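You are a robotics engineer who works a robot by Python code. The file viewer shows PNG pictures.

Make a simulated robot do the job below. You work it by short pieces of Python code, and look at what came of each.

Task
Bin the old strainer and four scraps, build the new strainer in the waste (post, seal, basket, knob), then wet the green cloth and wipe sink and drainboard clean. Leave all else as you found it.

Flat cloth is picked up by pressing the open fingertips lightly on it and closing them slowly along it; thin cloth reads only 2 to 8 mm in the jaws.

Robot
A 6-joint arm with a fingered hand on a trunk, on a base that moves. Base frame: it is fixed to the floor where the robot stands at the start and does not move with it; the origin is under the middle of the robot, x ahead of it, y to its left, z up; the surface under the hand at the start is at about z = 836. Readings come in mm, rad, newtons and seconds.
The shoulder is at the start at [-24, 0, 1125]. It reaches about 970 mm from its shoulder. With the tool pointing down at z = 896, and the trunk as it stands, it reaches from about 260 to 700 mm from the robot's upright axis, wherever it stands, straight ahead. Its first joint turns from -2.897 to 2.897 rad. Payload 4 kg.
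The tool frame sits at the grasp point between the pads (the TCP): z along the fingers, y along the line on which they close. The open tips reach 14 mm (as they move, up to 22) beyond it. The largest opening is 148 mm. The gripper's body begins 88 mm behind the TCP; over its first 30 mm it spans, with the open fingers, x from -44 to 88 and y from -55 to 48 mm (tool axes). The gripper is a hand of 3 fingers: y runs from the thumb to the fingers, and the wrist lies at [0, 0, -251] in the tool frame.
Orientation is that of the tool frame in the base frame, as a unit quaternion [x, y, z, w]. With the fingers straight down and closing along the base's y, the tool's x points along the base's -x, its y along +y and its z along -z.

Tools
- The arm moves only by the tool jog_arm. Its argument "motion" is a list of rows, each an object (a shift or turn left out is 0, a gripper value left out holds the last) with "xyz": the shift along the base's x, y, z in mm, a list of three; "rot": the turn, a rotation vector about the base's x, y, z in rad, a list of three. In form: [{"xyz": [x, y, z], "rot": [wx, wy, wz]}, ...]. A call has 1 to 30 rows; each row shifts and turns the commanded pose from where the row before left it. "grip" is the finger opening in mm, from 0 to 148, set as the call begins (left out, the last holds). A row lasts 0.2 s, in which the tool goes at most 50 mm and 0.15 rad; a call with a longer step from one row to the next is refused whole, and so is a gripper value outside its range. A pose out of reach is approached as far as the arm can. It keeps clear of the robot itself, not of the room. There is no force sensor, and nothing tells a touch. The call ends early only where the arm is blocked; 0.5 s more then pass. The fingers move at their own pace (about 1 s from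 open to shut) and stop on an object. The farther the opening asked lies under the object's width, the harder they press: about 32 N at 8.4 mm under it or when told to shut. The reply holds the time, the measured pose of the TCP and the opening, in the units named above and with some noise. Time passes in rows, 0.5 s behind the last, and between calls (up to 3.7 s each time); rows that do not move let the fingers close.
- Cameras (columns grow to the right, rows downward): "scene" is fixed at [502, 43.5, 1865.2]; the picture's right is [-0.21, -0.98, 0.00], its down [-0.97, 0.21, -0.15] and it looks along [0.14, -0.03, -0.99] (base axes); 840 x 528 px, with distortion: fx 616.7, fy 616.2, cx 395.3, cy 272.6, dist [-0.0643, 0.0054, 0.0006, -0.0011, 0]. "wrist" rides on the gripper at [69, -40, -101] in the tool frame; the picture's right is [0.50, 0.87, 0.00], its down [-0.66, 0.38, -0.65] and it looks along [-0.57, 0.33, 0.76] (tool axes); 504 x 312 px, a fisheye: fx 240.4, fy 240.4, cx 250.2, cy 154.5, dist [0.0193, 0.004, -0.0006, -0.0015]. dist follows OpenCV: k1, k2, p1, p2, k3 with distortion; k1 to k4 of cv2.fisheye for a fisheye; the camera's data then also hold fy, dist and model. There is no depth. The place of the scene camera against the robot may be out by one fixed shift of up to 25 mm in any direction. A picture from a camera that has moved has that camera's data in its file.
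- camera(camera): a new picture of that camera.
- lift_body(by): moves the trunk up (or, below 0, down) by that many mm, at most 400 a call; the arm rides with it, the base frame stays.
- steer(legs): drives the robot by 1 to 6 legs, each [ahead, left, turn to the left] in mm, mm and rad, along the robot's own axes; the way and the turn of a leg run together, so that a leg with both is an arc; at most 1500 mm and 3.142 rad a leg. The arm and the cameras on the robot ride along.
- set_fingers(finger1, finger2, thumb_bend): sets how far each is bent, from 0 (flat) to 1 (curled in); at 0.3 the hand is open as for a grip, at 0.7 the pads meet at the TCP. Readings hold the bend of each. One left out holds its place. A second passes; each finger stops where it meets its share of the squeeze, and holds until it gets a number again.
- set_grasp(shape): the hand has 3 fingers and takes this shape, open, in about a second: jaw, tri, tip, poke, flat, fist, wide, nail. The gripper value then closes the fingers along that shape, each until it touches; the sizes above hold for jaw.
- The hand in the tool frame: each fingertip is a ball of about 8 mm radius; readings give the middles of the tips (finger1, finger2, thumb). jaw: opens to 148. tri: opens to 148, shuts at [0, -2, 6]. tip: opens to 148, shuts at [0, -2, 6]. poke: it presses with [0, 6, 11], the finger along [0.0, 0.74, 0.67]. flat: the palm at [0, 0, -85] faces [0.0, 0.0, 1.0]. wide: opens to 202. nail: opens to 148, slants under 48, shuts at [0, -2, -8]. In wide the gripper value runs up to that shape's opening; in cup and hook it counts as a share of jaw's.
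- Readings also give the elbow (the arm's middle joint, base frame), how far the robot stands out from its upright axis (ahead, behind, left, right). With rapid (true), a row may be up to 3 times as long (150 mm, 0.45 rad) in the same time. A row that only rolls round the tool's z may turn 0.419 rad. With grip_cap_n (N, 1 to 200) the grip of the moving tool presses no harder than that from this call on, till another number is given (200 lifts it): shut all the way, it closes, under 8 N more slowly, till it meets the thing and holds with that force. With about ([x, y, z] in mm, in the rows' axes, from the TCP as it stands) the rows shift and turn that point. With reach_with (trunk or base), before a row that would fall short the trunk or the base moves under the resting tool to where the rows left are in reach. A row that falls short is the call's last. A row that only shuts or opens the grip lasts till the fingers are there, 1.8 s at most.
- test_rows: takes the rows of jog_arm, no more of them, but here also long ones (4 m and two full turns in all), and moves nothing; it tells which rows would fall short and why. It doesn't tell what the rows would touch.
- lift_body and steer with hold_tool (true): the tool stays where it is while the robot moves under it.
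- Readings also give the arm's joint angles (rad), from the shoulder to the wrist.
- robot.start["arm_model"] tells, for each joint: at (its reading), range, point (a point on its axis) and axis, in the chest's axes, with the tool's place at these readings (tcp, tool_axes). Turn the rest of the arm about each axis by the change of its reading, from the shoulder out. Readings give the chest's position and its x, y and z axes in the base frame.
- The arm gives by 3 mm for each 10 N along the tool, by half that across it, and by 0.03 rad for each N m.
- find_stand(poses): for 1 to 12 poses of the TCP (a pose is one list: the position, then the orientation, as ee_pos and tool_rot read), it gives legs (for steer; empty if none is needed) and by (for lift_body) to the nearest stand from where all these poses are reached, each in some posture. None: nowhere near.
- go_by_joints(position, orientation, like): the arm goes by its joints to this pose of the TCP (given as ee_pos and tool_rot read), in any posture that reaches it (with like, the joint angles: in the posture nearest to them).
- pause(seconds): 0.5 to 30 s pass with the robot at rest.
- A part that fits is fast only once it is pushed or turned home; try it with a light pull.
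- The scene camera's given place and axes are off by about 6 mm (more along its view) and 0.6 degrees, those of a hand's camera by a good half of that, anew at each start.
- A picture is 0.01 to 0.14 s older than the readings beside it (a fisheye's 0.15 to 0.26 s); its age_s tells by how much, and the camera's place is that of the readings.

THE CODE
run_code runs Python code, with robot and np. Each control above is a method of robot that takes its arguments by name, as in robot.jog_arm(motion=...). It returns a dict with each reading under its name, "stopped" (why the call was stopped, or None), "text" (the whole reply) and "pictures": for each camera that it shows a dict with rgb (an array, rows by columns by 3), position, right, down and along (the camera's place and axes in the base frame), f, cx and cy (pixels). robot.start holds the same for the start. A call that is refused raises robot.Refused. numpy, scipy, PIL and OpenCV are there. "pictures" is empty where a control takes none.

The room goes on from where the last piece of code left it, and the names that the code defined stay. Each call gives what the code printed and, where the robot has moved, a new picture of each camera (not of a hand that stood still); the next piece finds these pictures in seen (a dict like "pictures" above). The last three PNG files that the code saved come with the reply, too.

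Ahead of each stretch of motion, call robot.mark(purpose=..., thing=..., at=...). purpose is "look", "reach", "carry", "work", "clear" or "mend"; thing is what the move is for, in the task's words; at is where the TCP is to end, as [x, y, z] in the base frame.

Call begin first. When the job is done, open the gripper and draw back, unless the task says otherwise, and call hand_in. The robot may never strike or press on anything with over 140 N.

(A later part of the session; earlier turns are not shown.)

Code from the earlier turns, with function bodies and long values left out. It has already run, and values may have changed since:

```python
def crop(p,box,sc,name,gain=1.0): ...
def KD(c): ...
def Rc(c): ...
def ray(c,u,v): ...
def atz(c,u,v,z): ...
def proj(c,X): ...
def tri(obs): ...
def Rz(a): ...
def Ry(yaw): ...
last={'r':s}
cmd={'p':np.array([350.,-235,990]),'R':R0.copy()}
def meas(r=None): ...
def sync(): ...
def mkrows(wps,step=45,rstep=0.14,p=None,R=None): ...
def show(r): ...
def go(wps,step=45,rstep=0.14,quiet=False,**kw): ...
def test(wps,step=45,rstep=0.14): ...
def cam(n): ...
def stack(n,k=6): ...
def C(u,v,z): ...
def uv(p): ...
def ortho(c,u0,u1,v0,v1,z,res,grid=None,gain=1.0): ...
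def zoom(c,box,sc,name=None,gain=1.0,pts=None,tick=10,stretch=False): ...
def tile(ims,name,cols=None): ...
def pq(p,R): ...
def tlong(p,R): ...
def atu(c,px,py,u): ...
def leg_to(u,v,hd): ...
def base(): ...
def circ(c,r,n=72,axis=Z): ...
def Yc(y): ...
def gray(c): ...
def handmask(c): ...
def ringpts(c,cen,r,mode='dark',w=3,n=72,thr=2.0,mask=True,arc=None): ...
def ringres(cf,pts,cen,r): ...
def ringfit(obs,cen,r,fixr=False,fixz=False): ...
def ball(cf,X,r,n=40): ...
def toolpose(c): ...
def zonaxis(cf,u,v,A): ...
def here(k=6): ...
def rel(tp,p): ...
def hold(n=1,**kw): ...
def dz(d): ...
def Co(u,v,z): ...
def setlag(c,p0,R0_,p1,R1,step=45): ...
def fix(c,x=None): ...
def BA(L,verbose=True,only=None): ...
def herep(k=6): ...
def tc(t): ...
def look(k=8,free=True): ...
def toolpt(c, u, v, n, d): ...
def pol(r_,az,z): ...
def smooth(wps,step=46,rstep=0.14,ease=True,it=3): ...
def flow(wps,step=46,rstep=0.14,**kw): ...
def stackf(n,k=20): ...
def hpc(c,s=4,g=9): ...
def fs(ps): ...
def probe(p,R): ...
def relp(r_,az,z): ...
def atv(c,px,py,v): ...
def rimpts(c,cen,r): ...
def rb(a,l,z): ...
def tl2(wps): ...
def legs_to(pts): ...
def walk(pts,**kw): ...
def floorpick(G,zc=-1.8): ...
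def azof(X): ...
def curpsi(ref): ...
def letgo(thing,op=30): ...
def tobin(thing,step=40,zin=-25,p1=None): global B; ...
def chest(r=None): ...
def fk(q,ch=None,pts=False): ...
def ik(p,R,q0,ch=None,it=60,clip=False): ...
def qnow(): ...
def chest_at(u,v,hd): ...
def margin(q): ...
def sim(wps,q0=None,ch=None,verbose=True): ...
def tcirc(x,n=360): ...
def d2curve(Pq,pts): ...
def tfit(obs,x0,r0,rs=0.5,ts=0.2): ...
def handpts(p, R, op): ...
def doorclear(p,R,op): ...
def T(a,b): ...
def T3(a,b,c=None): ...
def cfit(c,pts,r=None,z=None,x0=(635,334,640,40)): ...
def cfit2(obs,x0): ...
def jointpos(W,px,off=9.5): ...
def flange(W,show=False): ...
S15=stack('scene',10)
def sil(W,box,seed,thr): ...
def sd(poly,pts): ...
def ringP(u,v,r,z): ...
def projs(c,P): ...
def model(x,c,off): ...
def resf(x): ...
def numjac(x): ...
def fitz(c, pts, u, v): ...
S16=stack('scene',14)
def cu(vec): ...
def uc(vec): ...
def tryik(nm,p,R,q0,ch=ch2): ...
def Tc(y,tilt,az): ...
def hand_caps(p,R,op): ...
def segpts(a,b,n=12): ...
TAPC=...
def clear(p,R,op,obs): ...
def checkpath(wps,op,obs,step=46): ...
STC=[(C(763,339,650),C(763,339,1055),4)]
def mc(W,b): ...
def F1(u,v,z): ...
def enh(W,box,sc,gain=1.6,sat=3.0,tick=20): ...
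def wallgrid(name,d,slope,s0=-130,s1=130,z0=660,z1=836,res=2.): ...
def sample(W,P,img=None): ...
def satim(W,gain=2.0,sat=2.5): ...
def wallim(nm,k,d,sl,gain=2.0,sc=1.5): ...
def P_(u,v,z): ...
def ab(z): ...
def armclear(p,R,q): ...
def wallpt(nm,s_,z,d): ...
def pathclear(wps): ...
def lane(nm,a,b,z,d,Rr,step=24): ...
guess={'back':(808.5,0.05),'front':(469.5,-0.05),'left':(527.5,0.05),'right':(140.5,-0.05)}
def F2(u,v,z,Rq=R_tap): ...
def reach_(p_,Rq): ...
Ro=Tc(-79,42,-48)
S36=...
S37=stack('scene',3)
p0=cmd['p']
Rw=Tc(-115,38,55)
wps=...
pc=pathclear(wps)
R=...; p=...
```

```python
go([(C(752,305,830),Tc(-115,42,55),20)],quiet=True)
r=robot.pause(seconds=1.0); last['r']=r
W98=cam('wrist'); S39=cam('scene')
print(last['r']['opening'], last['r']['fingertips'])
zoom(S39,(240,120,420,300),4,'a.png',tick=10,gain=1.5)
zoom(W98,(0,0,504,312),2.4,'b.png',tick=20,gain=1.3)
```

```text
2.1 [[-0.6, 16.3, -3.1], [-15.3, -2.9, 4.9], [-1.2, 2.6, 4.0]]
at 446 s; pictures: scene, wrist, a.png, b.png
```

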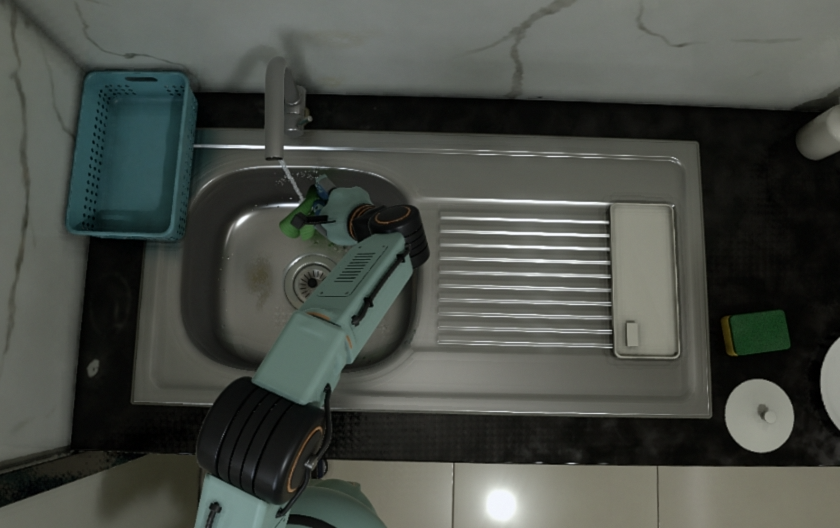

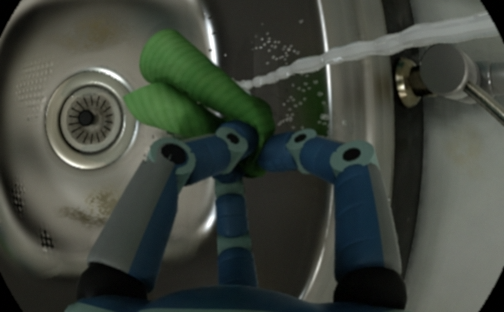

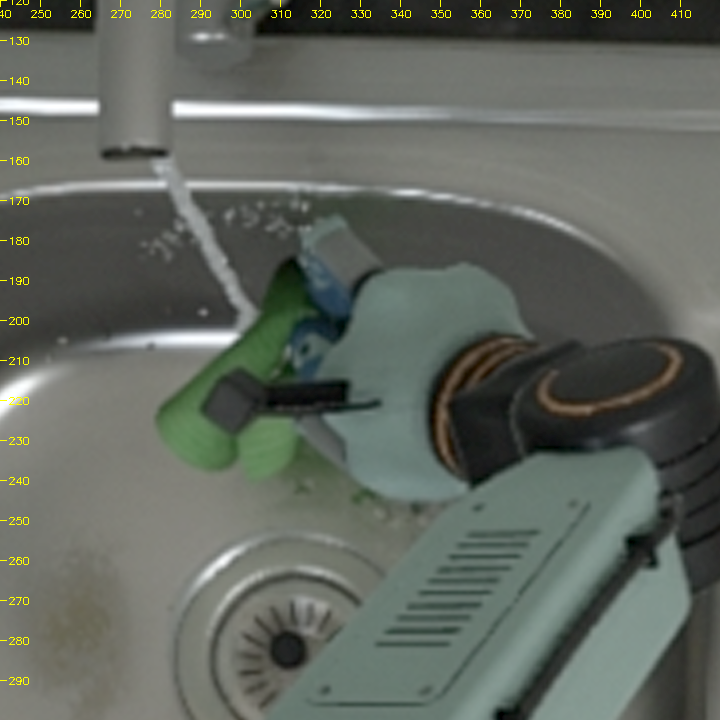

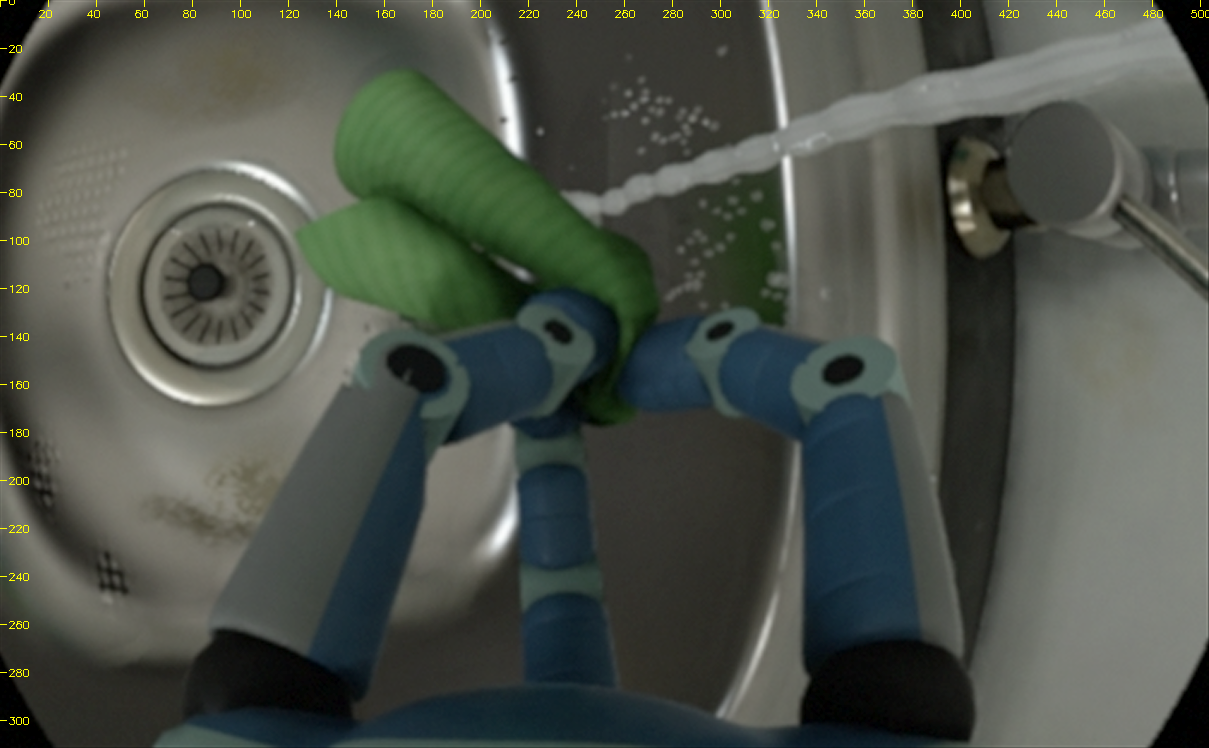

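```python
r=robot.pause(seconds=3.0); last['r']=r
tips=np.array(r['fingertips']); print(tips)
f1=tips[0]
Rx=Tc(-56,56,52)
def F1(u,v,z): return C(u,v,z)-Rx@f1
for q in [(859,297,924),(859,310,926),(859,324,934),(859,335,938)]:
    p_=F1(*q); print(uv(p_),[uv(p_+Rx@t) for t in tips[1:]],clear(p_,Rx,14,TAPC),clear(p_,Rx,14,STC))
robot.mark(purpose='reach',thing='tap lever',at=[float(x) for x in F1(859,297,924)])
wps=[(C(745,275,870),Tc(-100,44,54),20),(C(762,245,935),Tc(-70,52,52),25)]
flow(wps)
p,R,W99=look(2); S40=stack('scene',3)
print(uv(p), last['r']['opening'], last['r']['fingertips'], uv(atu(fix(S40),309.5,118.3,860)))
zoom(S40,(240,80,420,300),4.5,'a.png',tick=10,gain=1.5)
zoom(W99,(0,0,504,312),2.4,'b.png',tick=20,gain=1.3)
```

```text
[[ -0.6  16.3  -3.1]
 [-15.3  -2.9   4.9]
 [ -1.2   2.6   4. ]]
[850.89 295.73 909.57] [array([861.57, 287.22, 900.62]), array([855.19, 298.07, 909.07])] (np.float64(18.1), (3, 4)) (np.float64(47.4), (10, 0))
[850.89 308.73 911.57] [array([861.57, 300.22, 902.62]), array([855.19, 311.07, 911.07])] (np.float64(10.9), (3, 4)) (np.float64(35.7), (10, 0))
[850.89 322.73 919.57] [array([861.57, 314.22, 910.62]), array([855.19, 325.07, 919.07])] (np.float64(6.5), (0, 4)) (np.float64(24.0), (10, 0))
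[850.89 333.73 923.57] [array([861.57, 325.22, 914.62]), array([855.19, 336.07, 923.07])] (np.float64(3.2), (0, 4)) (np.float64(15.8), (10, 0))
t 454.5 pos [798.3  65.6 935.1] err [0.54 0.38 0.1 ] rerr [-0.15  0.03 -0.13] open 1.8 stopped None 
   q [2.208, 0.998, 0.0, 1.251, 1.183, 1.19, -1.438] base [179.8, 397.5, 1.478] trunk [-187.0, 130.0] elbow [428.3, 167.8, 1239.4]
at [763.71 244.95 932.75] off [-1.66  0.44  2.25]
[763.71 244.95 932.75] 1.8 [[-1.8, 18.6, -4.2], [-13.9, -6.1, 3.2], [-0.1, 4.6, 3.5]] [860.   313.13 935.81]
at 455 s; pictures: scene, wrist, a.png, b.png
```

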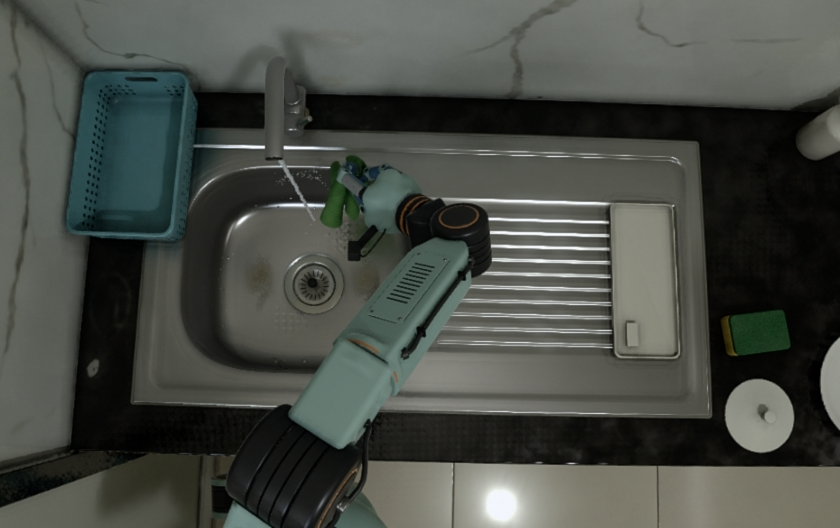

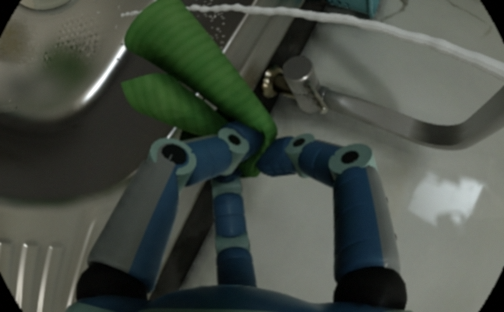

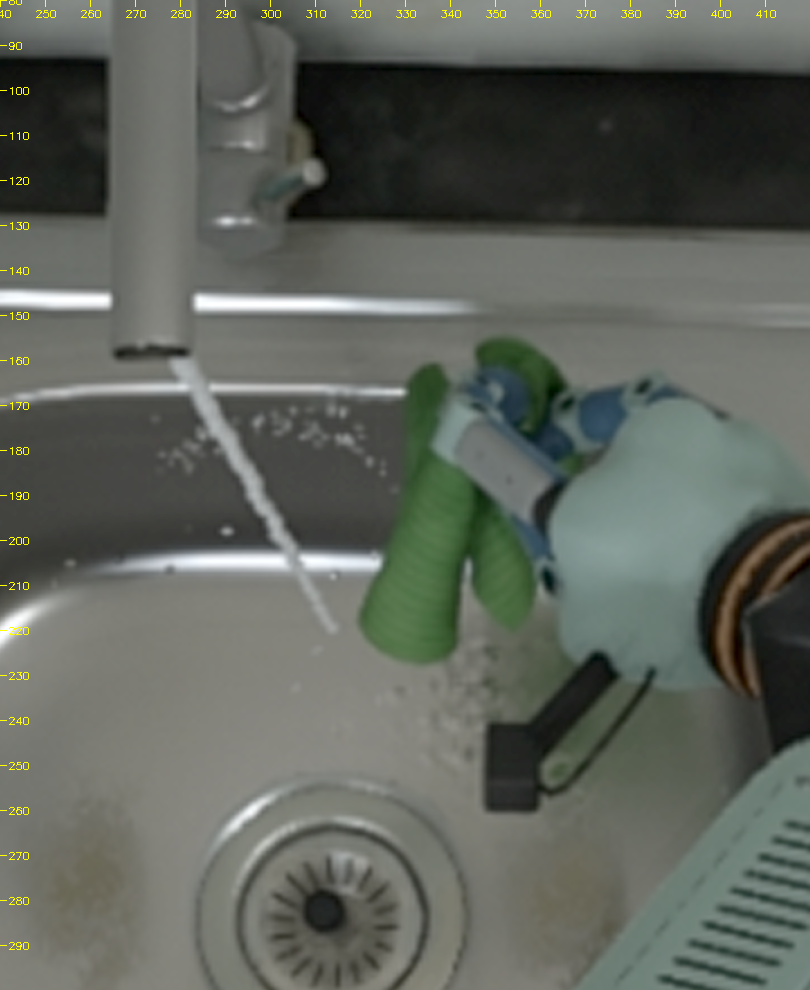

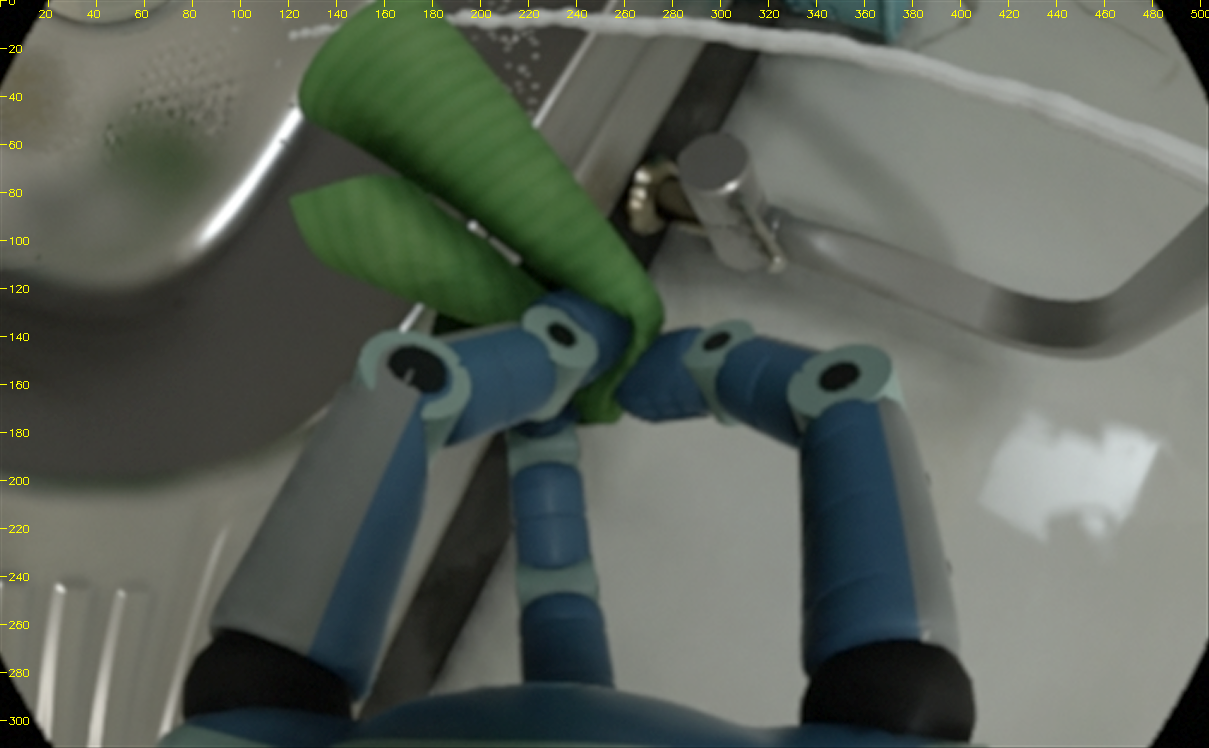

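```python
tips=np.array(last['r']['fingertips']); f1=tips[0]
Rx=Tc(-72,54,55)
for q in [(860,296,926),(860,310,928),(860,323,936),(860,332,940)]:
    p_=F1(*q); print(uv(p_),[uv(p_+Rx@t) for t in tips[1:]],clear(p_,Rx,8,TAPC),clear(p_,Rx,8,STC))
sim([(F1(845,283,930),Rx,30),(F1(860,296,926),Rx,14),(F1(860,332,940),Rx,14)])
```

```text
[846.96 299.4  912.39] [array([850.07, 290.88, 899.8 ]), array([852.13, 301.82, 913.26])] (np.float64(19.0), (3, 4)) (np.float64(33.9), (10, 0))
[846.96 313.4  914.39] [array([850.07, 304.88, 901.8 ]), array([852.13, 315.82, 915.26])] (np.float64(11.9), (3, 4)) (np.float64(21.2), (10, 0))
[846.96 326.4  922.39] [array([850.07, 317.88, 909.8 ]), array([852.13, 328.82, 923.26])] (np.float64(8.2), (6, 4)) (np.float64(10.6), (10, 0))
[846.96 335.4  926.39] [array([850.07, 326.88, 913.8 ]), array([852.13, 337.82, 927.26])] (np.float64(7.2), (6, 4)) (np.float64(4.5), (10, 0))
rows 8 maxerr 0.0 min margin [0.65, 0.82, 0.78, 1.65, 0.78, 1.56] max dq [0.03, 0.07, 0.14, 0.01, 0.02, 0.09] end [2.04, 1.16, 0.0, 0.92, 1.21, 1.18, -1.17]
at 455 s; pictures: none, as the robot has not moved
```

```python
Rx=Tc(-56,56,52)
go([(tc(F1(845,283,930)),Rx,30),(tc(F1(861,295,926)),Rx,14)],quiet=True,grip_cap_n=16)
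robot.mark(purpose='work',thing='tap lever',at=[float(x) for x in F1(861,332,941)])
go([(tc(F1(861,310,929)),Rx,7),(tc(F1(861,323,937)),Rx,6),(tc(F1(861,332,941)),Rx,4)])
p,R,W100=look(3,free=False); S41=stack('scene',6)
print(last['r']['opening'], last['r']['fingertips'], [uv(p+R@np.array(t)) for t in last['r']['fingertips']])
tile([zoom(x,(255,70,345,170),7,None,tick=5,gain=1.5) for x in (S16,S41)],'a.png',cols=2)
zoom(W100,(130,30,400,230),4,'b.png',tick=10,gain=1.4)
```

```text
t 458.7 pos [902.5 124.7 925.9] err [-0.37 -5.14 -0.8 ] rerr [-0.19  0.08 -0.44] open 0.7 stopped None 
   q [2.046, 1.133, 0.0, 0.995, 1.279, 1.122, -1.538] base [179.8, 397.4, 1.476] trunk [-187.0, 130.0] elbow [479.4, 189.8, 1186.2]
at [852.39 328.47 924.99] off [-1.66  0.44  2.25]
0.7 [[-1.9, 18.1, -2.5], [-14.7, -5.7, 4.1], [0.1, 3.3, 4.2]] [array([862.7 , 329.61, 940.16]), array([860.58, 319.08, 914.5 ]), array([856.39, 332.01, 925.24])]
at 459 s; pictures: scene, wrist, a.png, b.png
```

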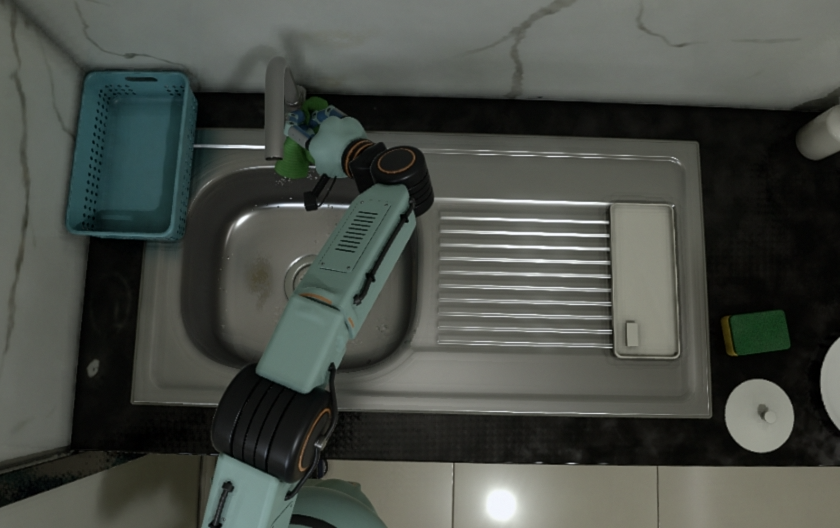

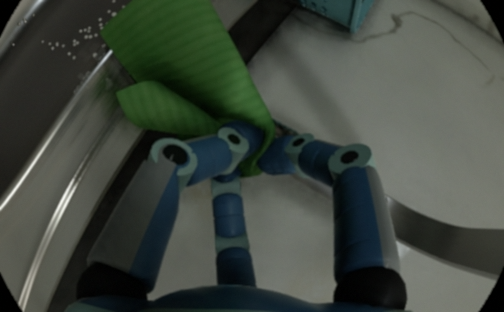

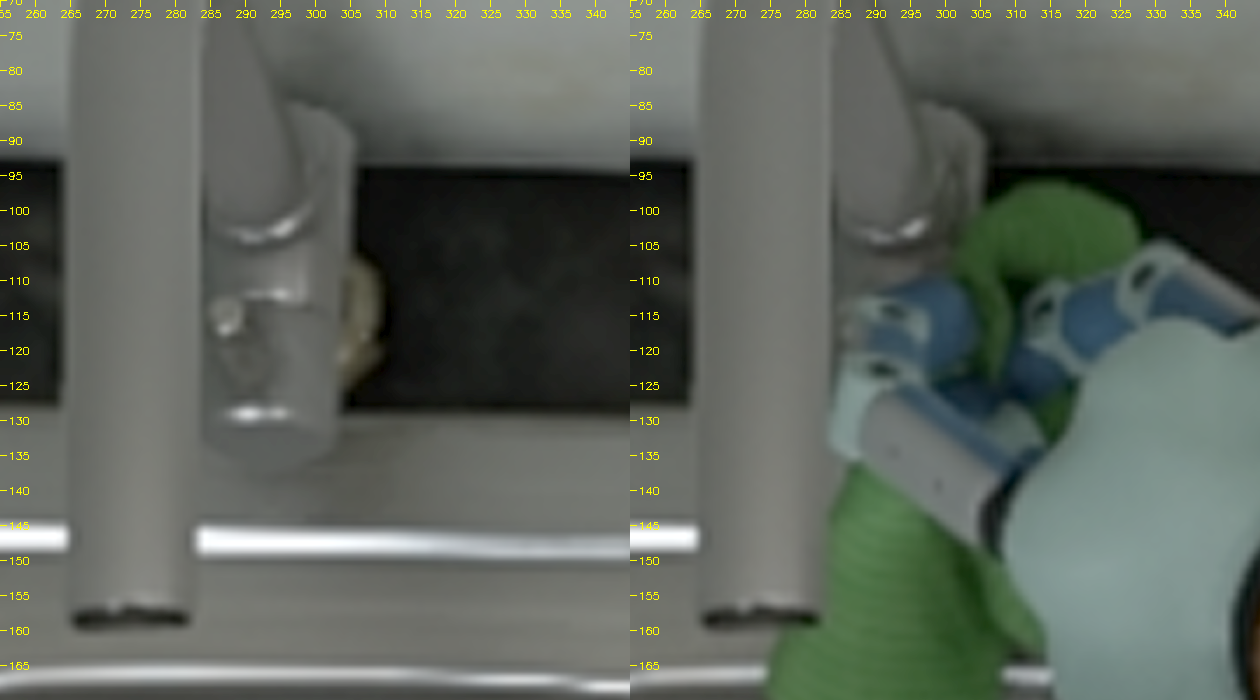

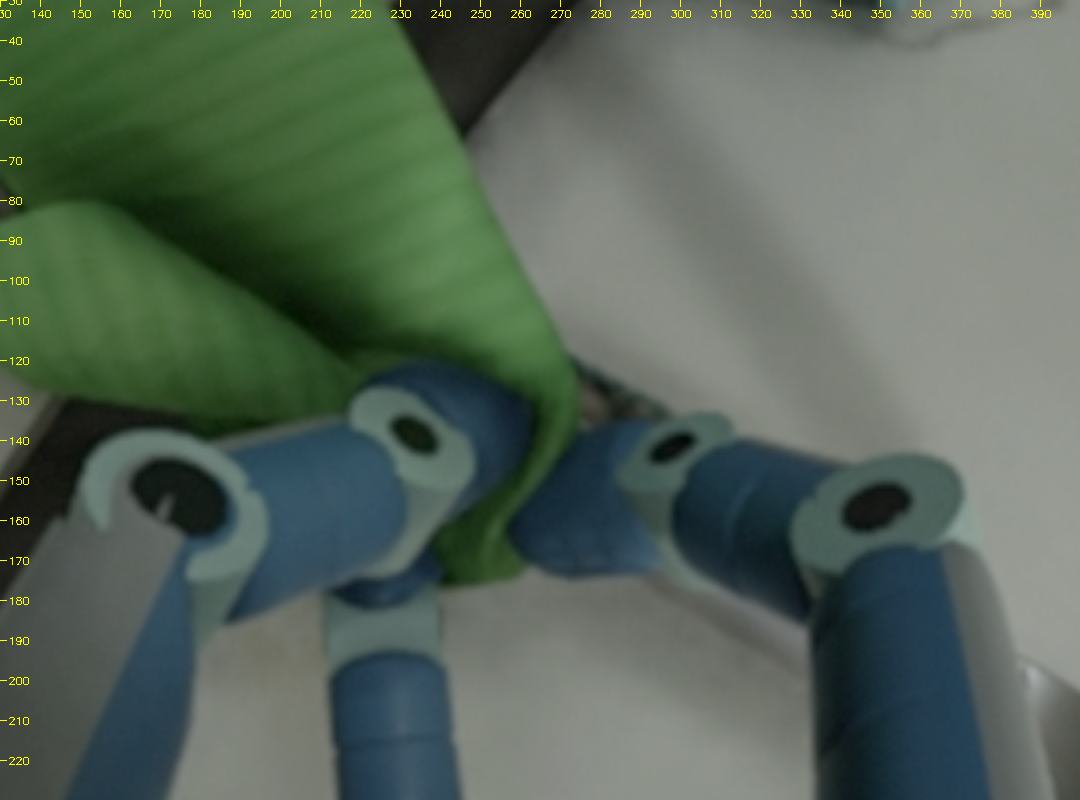

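```python
Rr=Tc(-183,64,-90)
wps=[(cmd['p']+cu([-14,-45,14]),Rx,22),(C(745,235,925),Tc(-78,42,55)),(C(655,228,850),Tc(-115,14,55)),(C(615,220,800),Tc(-152,18,-105)),(C(602,200,785),Tc(-174,46,-92)),(wallpt('right',598,780,40),Rr),(wallpt('right',598,779,25),Rr,12)]
sim(wps+lane('right',598,692,779,16,Rr)+lane('right',692,596,752,16,Rr)+lane('right',596,692,724,16,Rr)); pc=pathclear(wps); print(pc)
print([armclear(wallpt('right',s_,724,16),Rr,None) for s_ in (596,692)])
if min([v_ for k,v_ in pc[1:] if k!='dist']+[99])>12:
    robot.mark(purpose='carry',thing='green cloth to the right wall of the sink',at=[float(x) for x in wallpt('right',598,779,17)])
    flow(wps,quiet=True)
    p,R,_=look(1)
    go([(tc(wallpt('right',598,778,14)),Rr,4)],quiet=True)
    p,R,W101=look(6,free=False); give=uv(p)[1]-uv(wallpt('right',598,778,14))[1]; print('give',give, last['r']['opening'], last['r']['fingertips'])
    S42=stack('scene',8)
    tile([zoom(x,(255,70,325,150),7,None,tick=5,gain=1.5) for x in (S16,S42)],'a.png',cols=2)
    tile([enh(W101,(0,0,504,312),2.4,gain=2.8,sat=2)],'b.png')
    zoom(S42,(330,220,440,350),7,'c.png',tick=10,gain=1.8)
```

```text
rows 46 maxerr 0.0 min margin [0.67, 0.74, 0.82, 1.58, 0.81, 0.2] max dq [0.04, 0.05, 0.12, 0.17, 0.09, 0.26] end [1.65, 1.32, 0.0, 1.24, -1.13, 1.09, 2.49]
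[('tap', 24), ('tap', 59), ('tap', 68), ('tap', 80), ('dist', 82), ('dist', 84), ('mid', 83), ('prox', 74), ('prox', 66), ('prox', 58), ('prox', 51), ('prox', 48), ('prox', 47), ('prox', 47), ('prox', 47), ('prox', 48), ('wtap', 40), ('wtap', 51), ('dist', 51), ('dist', 47), ('dist', 43), ('dist', 38), ('dist', 31), ('dist', 24), ('dist', 7)]
[{'dist': -1, 'mid': 13, 'prox': 29, 'body': 77, 'cam': 99, 'wrist': 61, 'tap': 127}, {'dist': -1, 'mid': 12, 'prox': 26, 'body': 67, 'cam': 14, 'wrist': 51, 'tap': 110}]
at [598.47 165.23 777.88] off [-0.61 -0.54  1.12]
at [598.54 158.66 778.69] off [-0.61 -0.54  1.12]
give 5.040399351353415 0.9 [[2.0, 17.7, -1.6], [-16.3, -4.0, 5.2], [-0.6, 2.2, 4.6]]
at 467 s; pictures: scene, wrist, a.png, b.png, c.png
```

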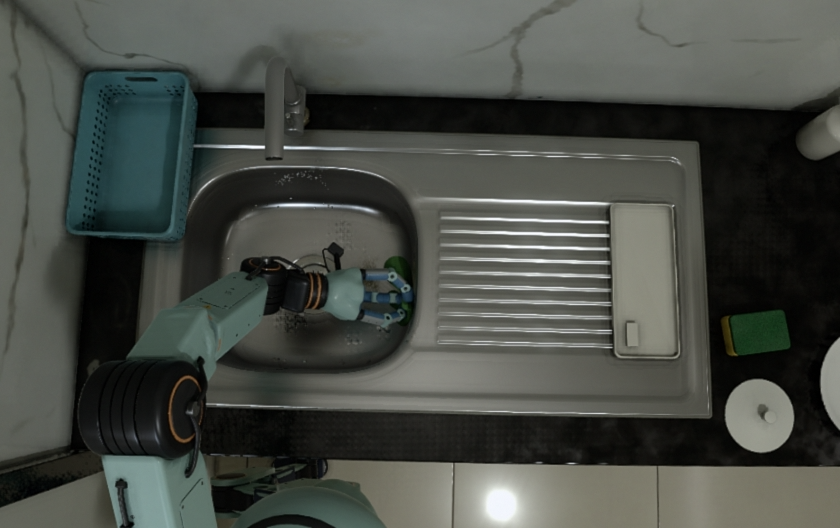

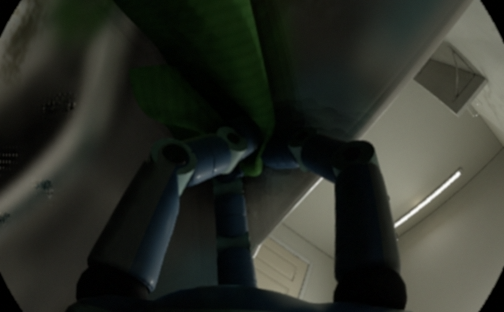

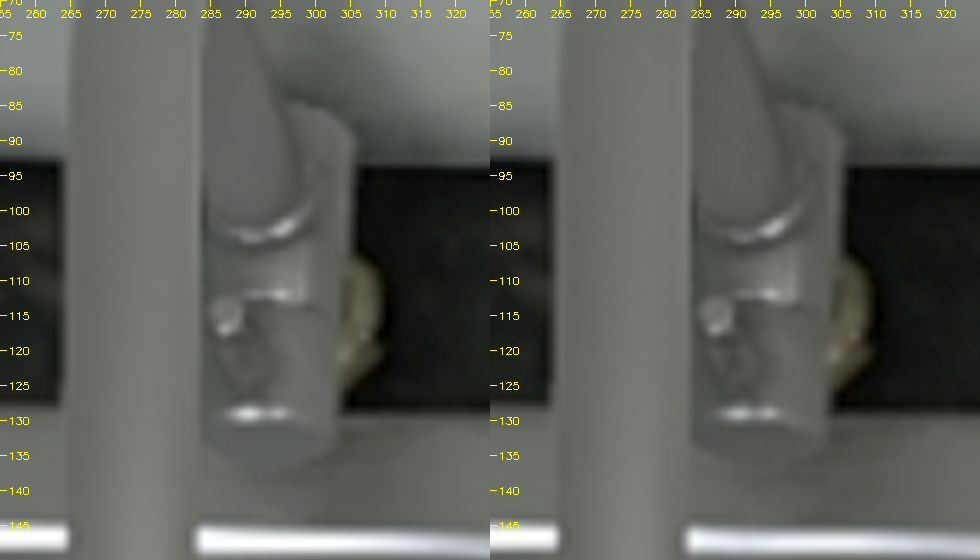

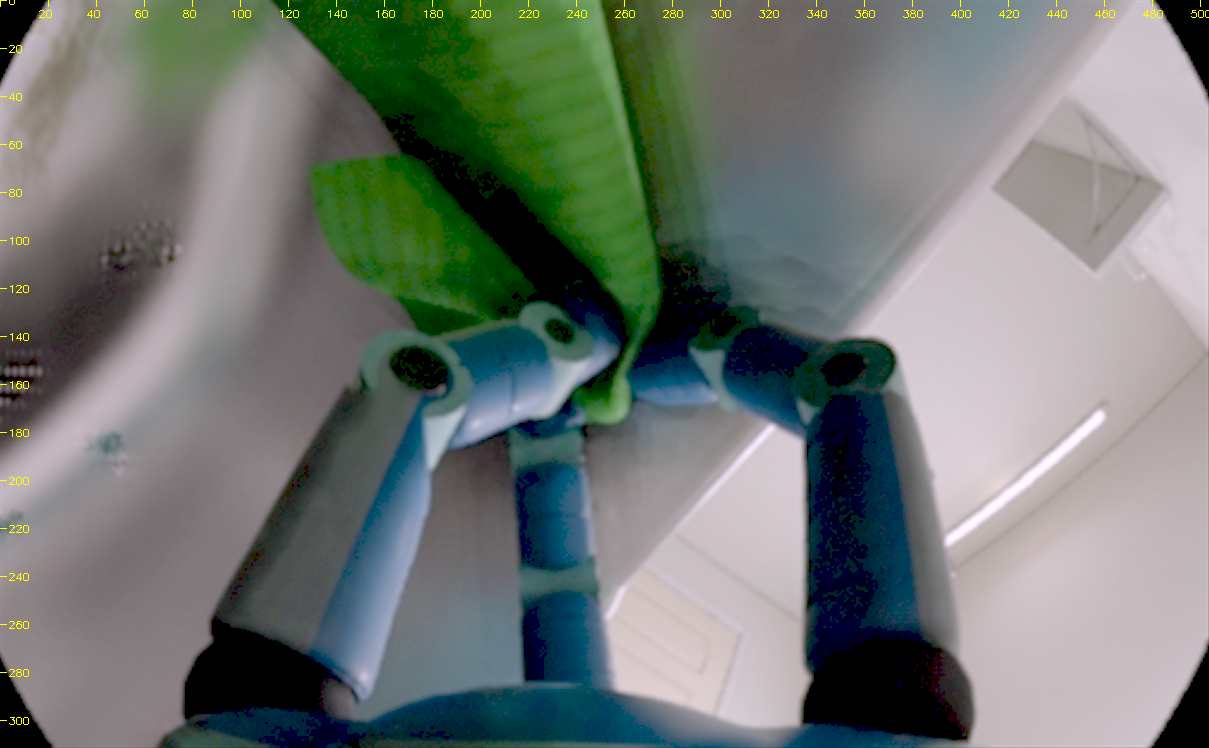

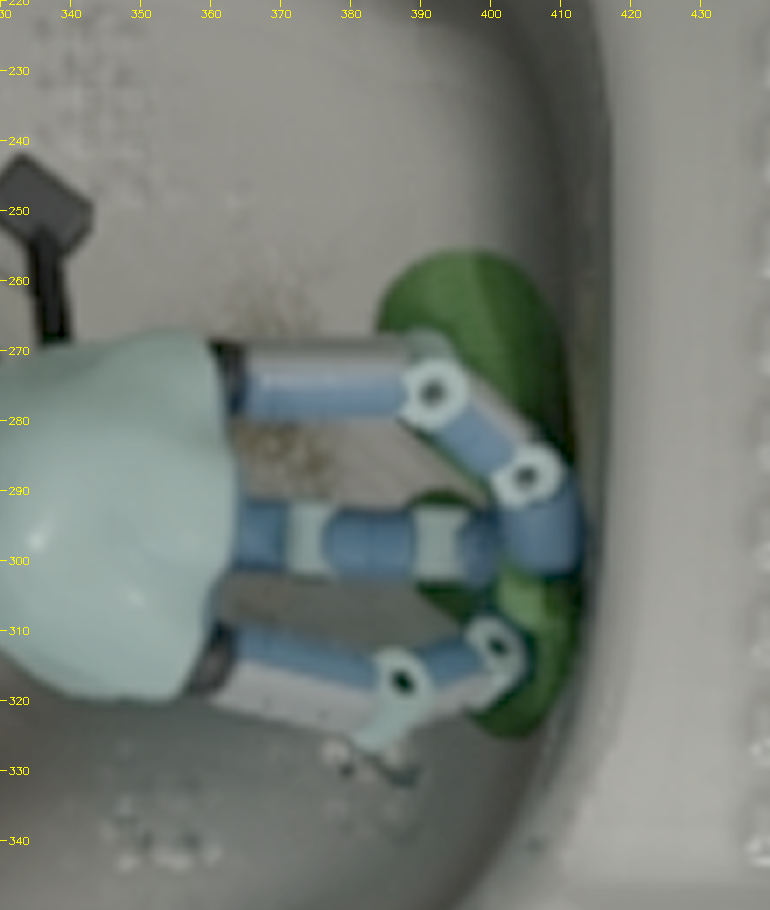

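```python
d_=15
robot.mark(purpose='work',thing='wipe the right wall of the sink',at=[float(x) for x in wallpt('right',692,724,18)])
go(lane('right',598,692,774,d_,Rr)+lane('right',692,596,749,d_,Rr)+lane('right',596,690,724,d_,Rr))
print(last['r']['opening'], last['r']['fingertips'])
robot.mark(purpose='carry',thing='green cloth to the floor of the sink',at=[float(x) for x in C(684,210,667)])
wps=[(C(685,192,730),Tc(-181,50,-92),22),(C(684,210,722),Tc(-177,18,-96))]
flow(wps,quiet=True)
p,R,W102=look(12); S43=stack('scene',12)
tile([np.array(wallim('right',k,*guess['right'],gain=3.0,sc=3)) for k in ('W102','W93')],'a.png',cols=2)
tile([enh(x,(395,235,425,320),10,gain=1.8,sat=4,tick=5) for x in (S15,S36,S43)],'b.png',cols=3)
```

```text
t 470.1 pos [707.9  -1.  725.2] err [0.73 2.97 0.08] rerr [ 0.4   0.18 -0.52] open 1.0 stopped None 
   q [1.649, 1.33, 0.0, 1.215, -1.112, 1.098, 2.477] base [179.8, 397.5, 1.478] trunk [-187.0, 130.0] elbow [543.6, 304.2, 1093.7]
1.0 [[2.0, 17.7, -1.6], [-16.3, -4.0, 5.2], [-0.6, 2.2, 4.6]]
at [684.3  209.74 721.01] off [-0.23  0.32  0.99]
at 472 s; pictures: scene, wrist, a.png, b.png
```

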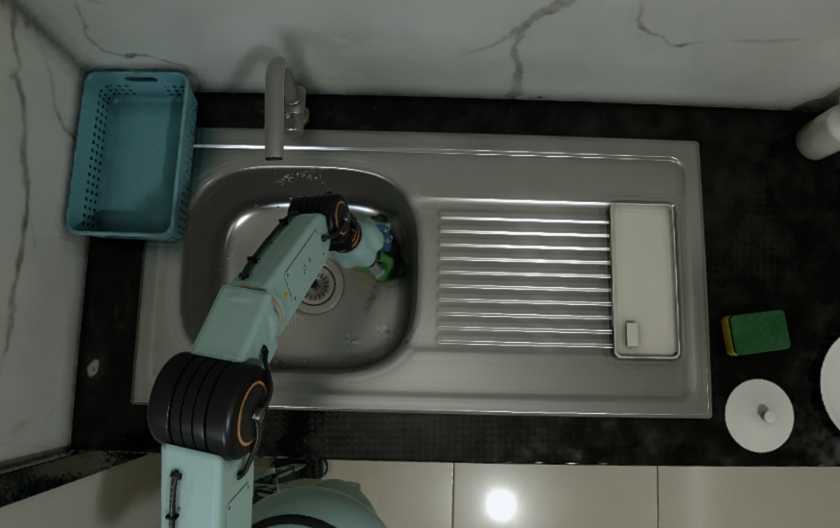

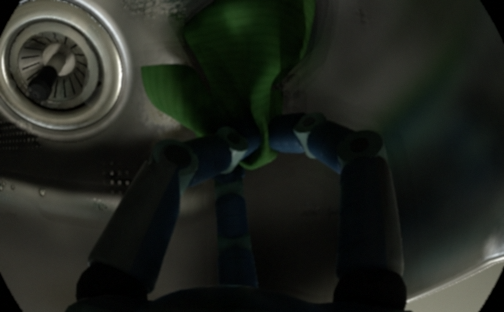

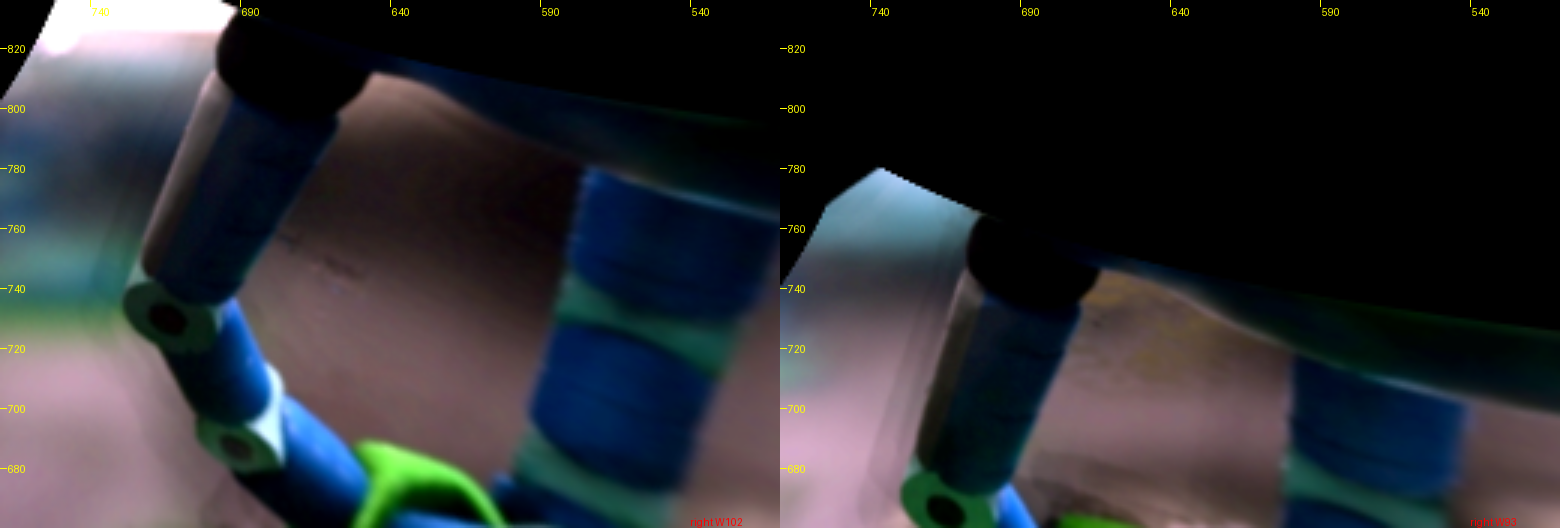

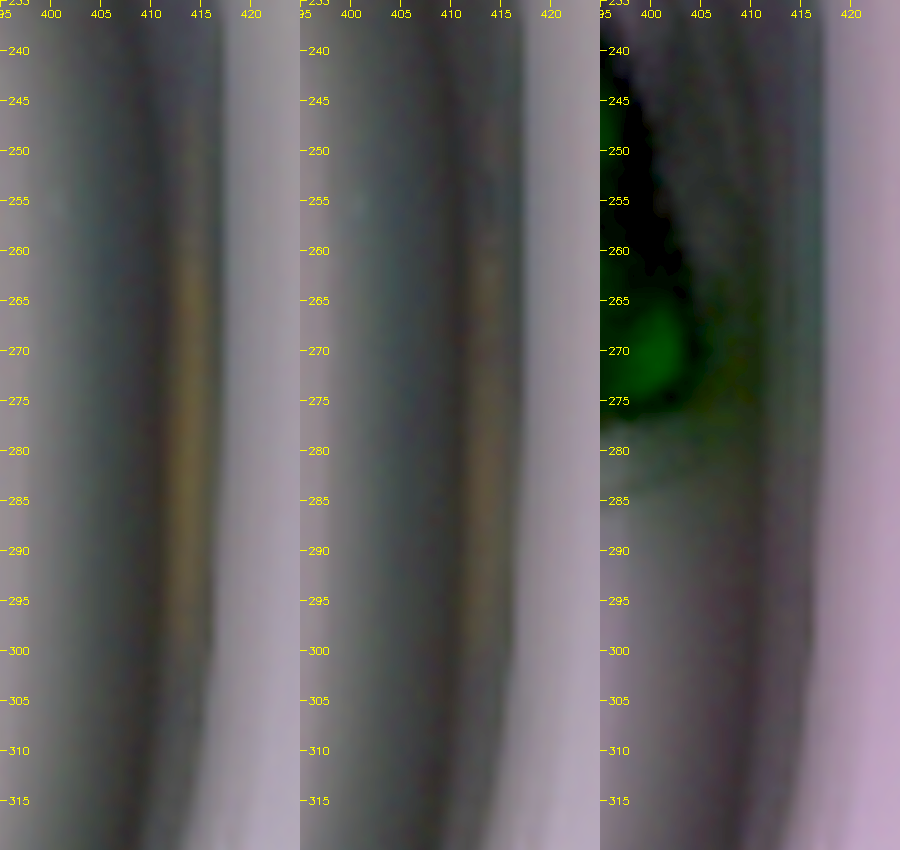

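```python
Rfr=Tc(-178,6,-100); Rfl=Yc(-235)
go([(P_(686,210,682),Rfr,20),(P_(686,210,664),Rfr,6)],quiet=True)
p,R,_=look(1,free=False); print('give',p[2]-664)
robot.mark(purpose='work',thing='wipe the floor of the sink',at=[float(x) for x in C(580,428,666)])
wps=[(P_(582,211,663.5),Rfr,26),(P_(582,232,663.2),Rfr,26),(P_(686,232,663.2),Rfr,26),(P_(686,250,663),Rfr,26),(P_(582,248,663),Rfr,26),(P_(548,290,663),Yc(-192),30),(P_(545,370,663),Yc(-218),30),(P_(575,426,663),Rfl,30)]
print(pathclear(wps)[-8:]); sim(wps)
go(wps)
p,R,W103=look(8,free=False); print('give',p[2]-663, last['r']['opening'], last['r']['fingertips'])
S44=stack('scene',12)
tile([enh(S44,(170,150,440,390),4.2)],'a.png')
```

```text
at [687.51 212.47 669.2 ] off [-0.23  0.32  0.99]
give 5.201975788574487
[('prox', 32), ('prox', 20), ('prox', 16), ('prox', 14), ('prox', 16), ('prox', 24), ('prox', 35), ('prox', 38)]
rows 25 maxerr 0.0 min margin [0.91, 0.82, 0.63, 2.29, 1.26, 0.79] max dq [0.04, 0.05, 0.13, 0.19, 0.08, 0.17] end [1.58, 0.96, 0.0, 1.82, 0.48, 0.41, 2.21]
t 480.0 pos [657.5 283.1 666.7] err [ 0.89 -1.24  2.71] rerr [-0.03  0.16  0.17] open 3.9 stopped None 
   q [1.585, 0.951, 0.0, 1.82, 0.469, 0.415, 2.215] base [179.8, 397.5, 1.478] trunk [-187.0, 130.0] elbow [503.7, 357.5, 1222.7]
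at [574.33 425.48 666.02] off [-0.23  0.32  0.99]
give 3.0191797480651985 3.9 [[13.2, 14.0, 2.0], [-15.1, -1.3, 4.7], [-0.2, 4.1, 3.8]]
at 480 s; pictures: scene, wrist, a.png
```

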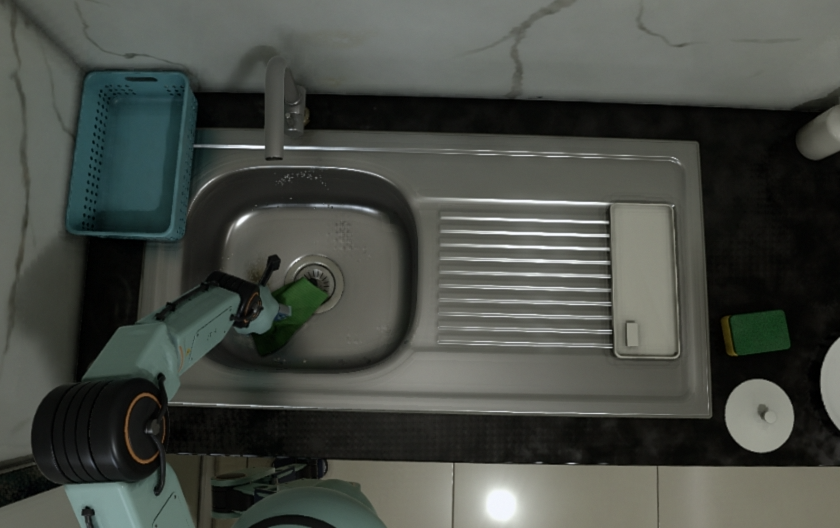

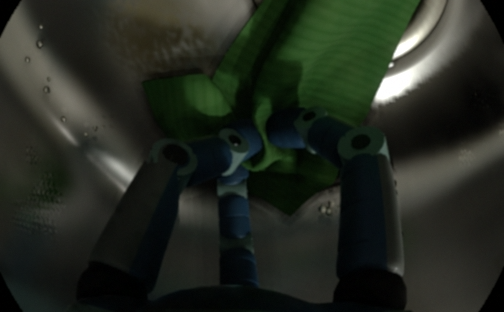

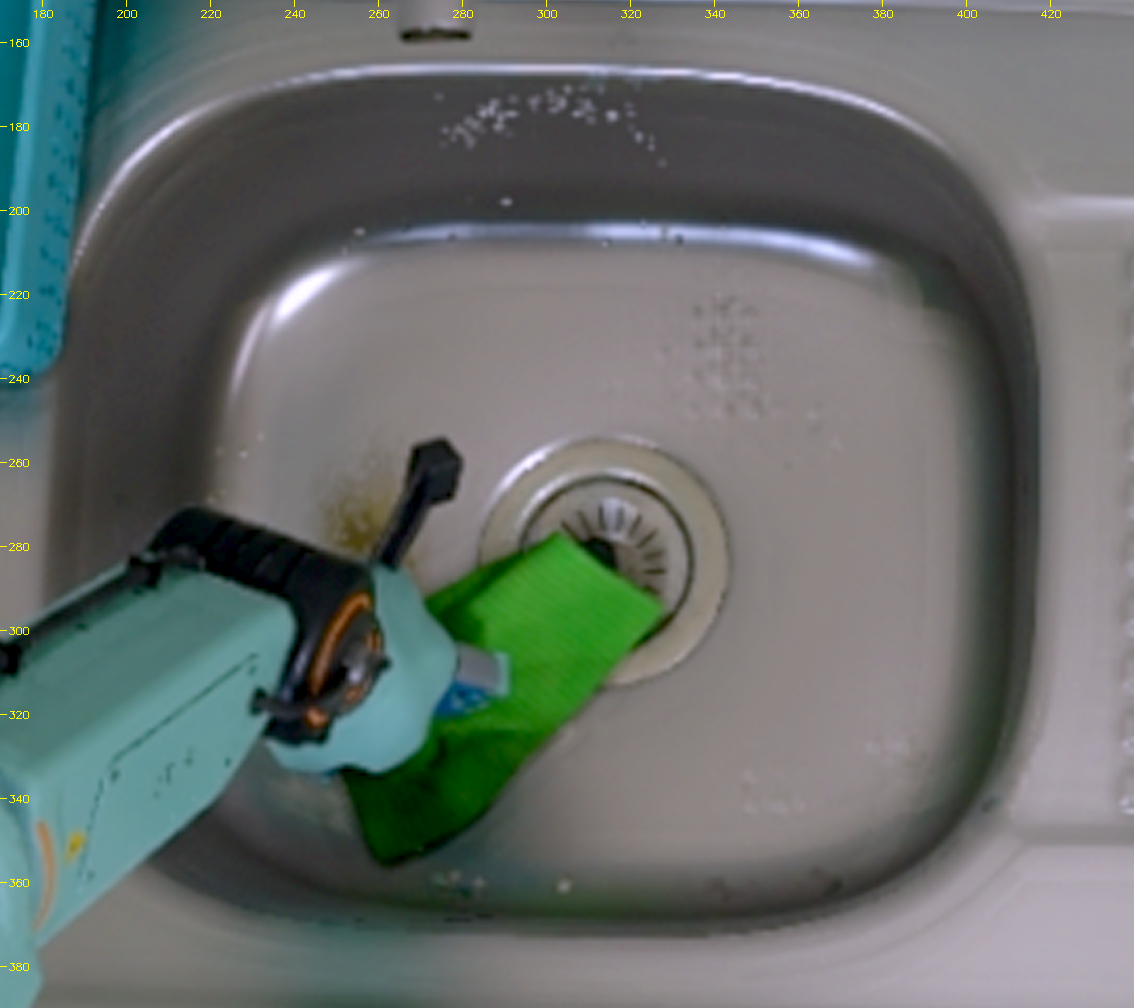

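```python
robot.mark(purpose='work',thing='wipe the floor of the sink',at=[float(x) for x in C(686,460,666)])
wps=[(P_(686,426,663),Rfl,26),(P_(686,444,663.2),Rfl,26),(P_(578,443,663.2),Rfl,26),(P_(582,460,663.6),Rfl,26),(P_(686,460,663.6),Rfl,26)]
print(min(pathclear(wps),key=lambda x:x[1]), armclear(C(686,460,666),Rfl,None)); sim(wps)
go(wps,grip_cap_n=24)
p,R,W104=look(6,free=False); print('give',p[2]-663.6, last['r']['opening'], last['r']['fingertips'])
S45=stack('scene',12)
tile([enh(S45,(170,150,440,390),4.2)],'a.png')
tile([enh(W104,(0,0,504,312),2.4,gain=2.6,sat=2)],'b.png')
```

```text
('wtap', -14) {'dist': 37, 'mid': 22, 'prox': 20, 'body': 19, 'cam': 18, 'wrist': 40, 'tap': 3}
rows 16 maxerr 0.0 min margin [1.26, 0.92, 0.75, 2.39, 1.31, 0.54] max dq [0.03, 0.05, 0.13, 0.05, 0.07, 0.05] end [1.55, 1.13, 0.0, 1.33, 0.29, 0.7, 2.46]
t 484.0 pos [773.8 292.1 667.2] err [ 1.37 -0.09  2.61] rerr [0.19 0.28 0.17] open 3.8 stopped None 
   q [1.553, 1.131, 0.0, 1.323, 0.288, 0.712, 2.463] base [179.8, 397.5, 1.478] trunk [-187.0, 130.0] elbow [531.5, 354.4, 1158.1]
at [687.1  460.37 668.19] off [-0.23  0.32  0.99]
give 4.593952252782742 3.8 [[13.2, 14.0, 2.0], [-15.1, -1.3, 4.7], [0.1, 4.0, 2.9]]
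at 485 s; pictures: scene, wrist, a.png, b.png
```

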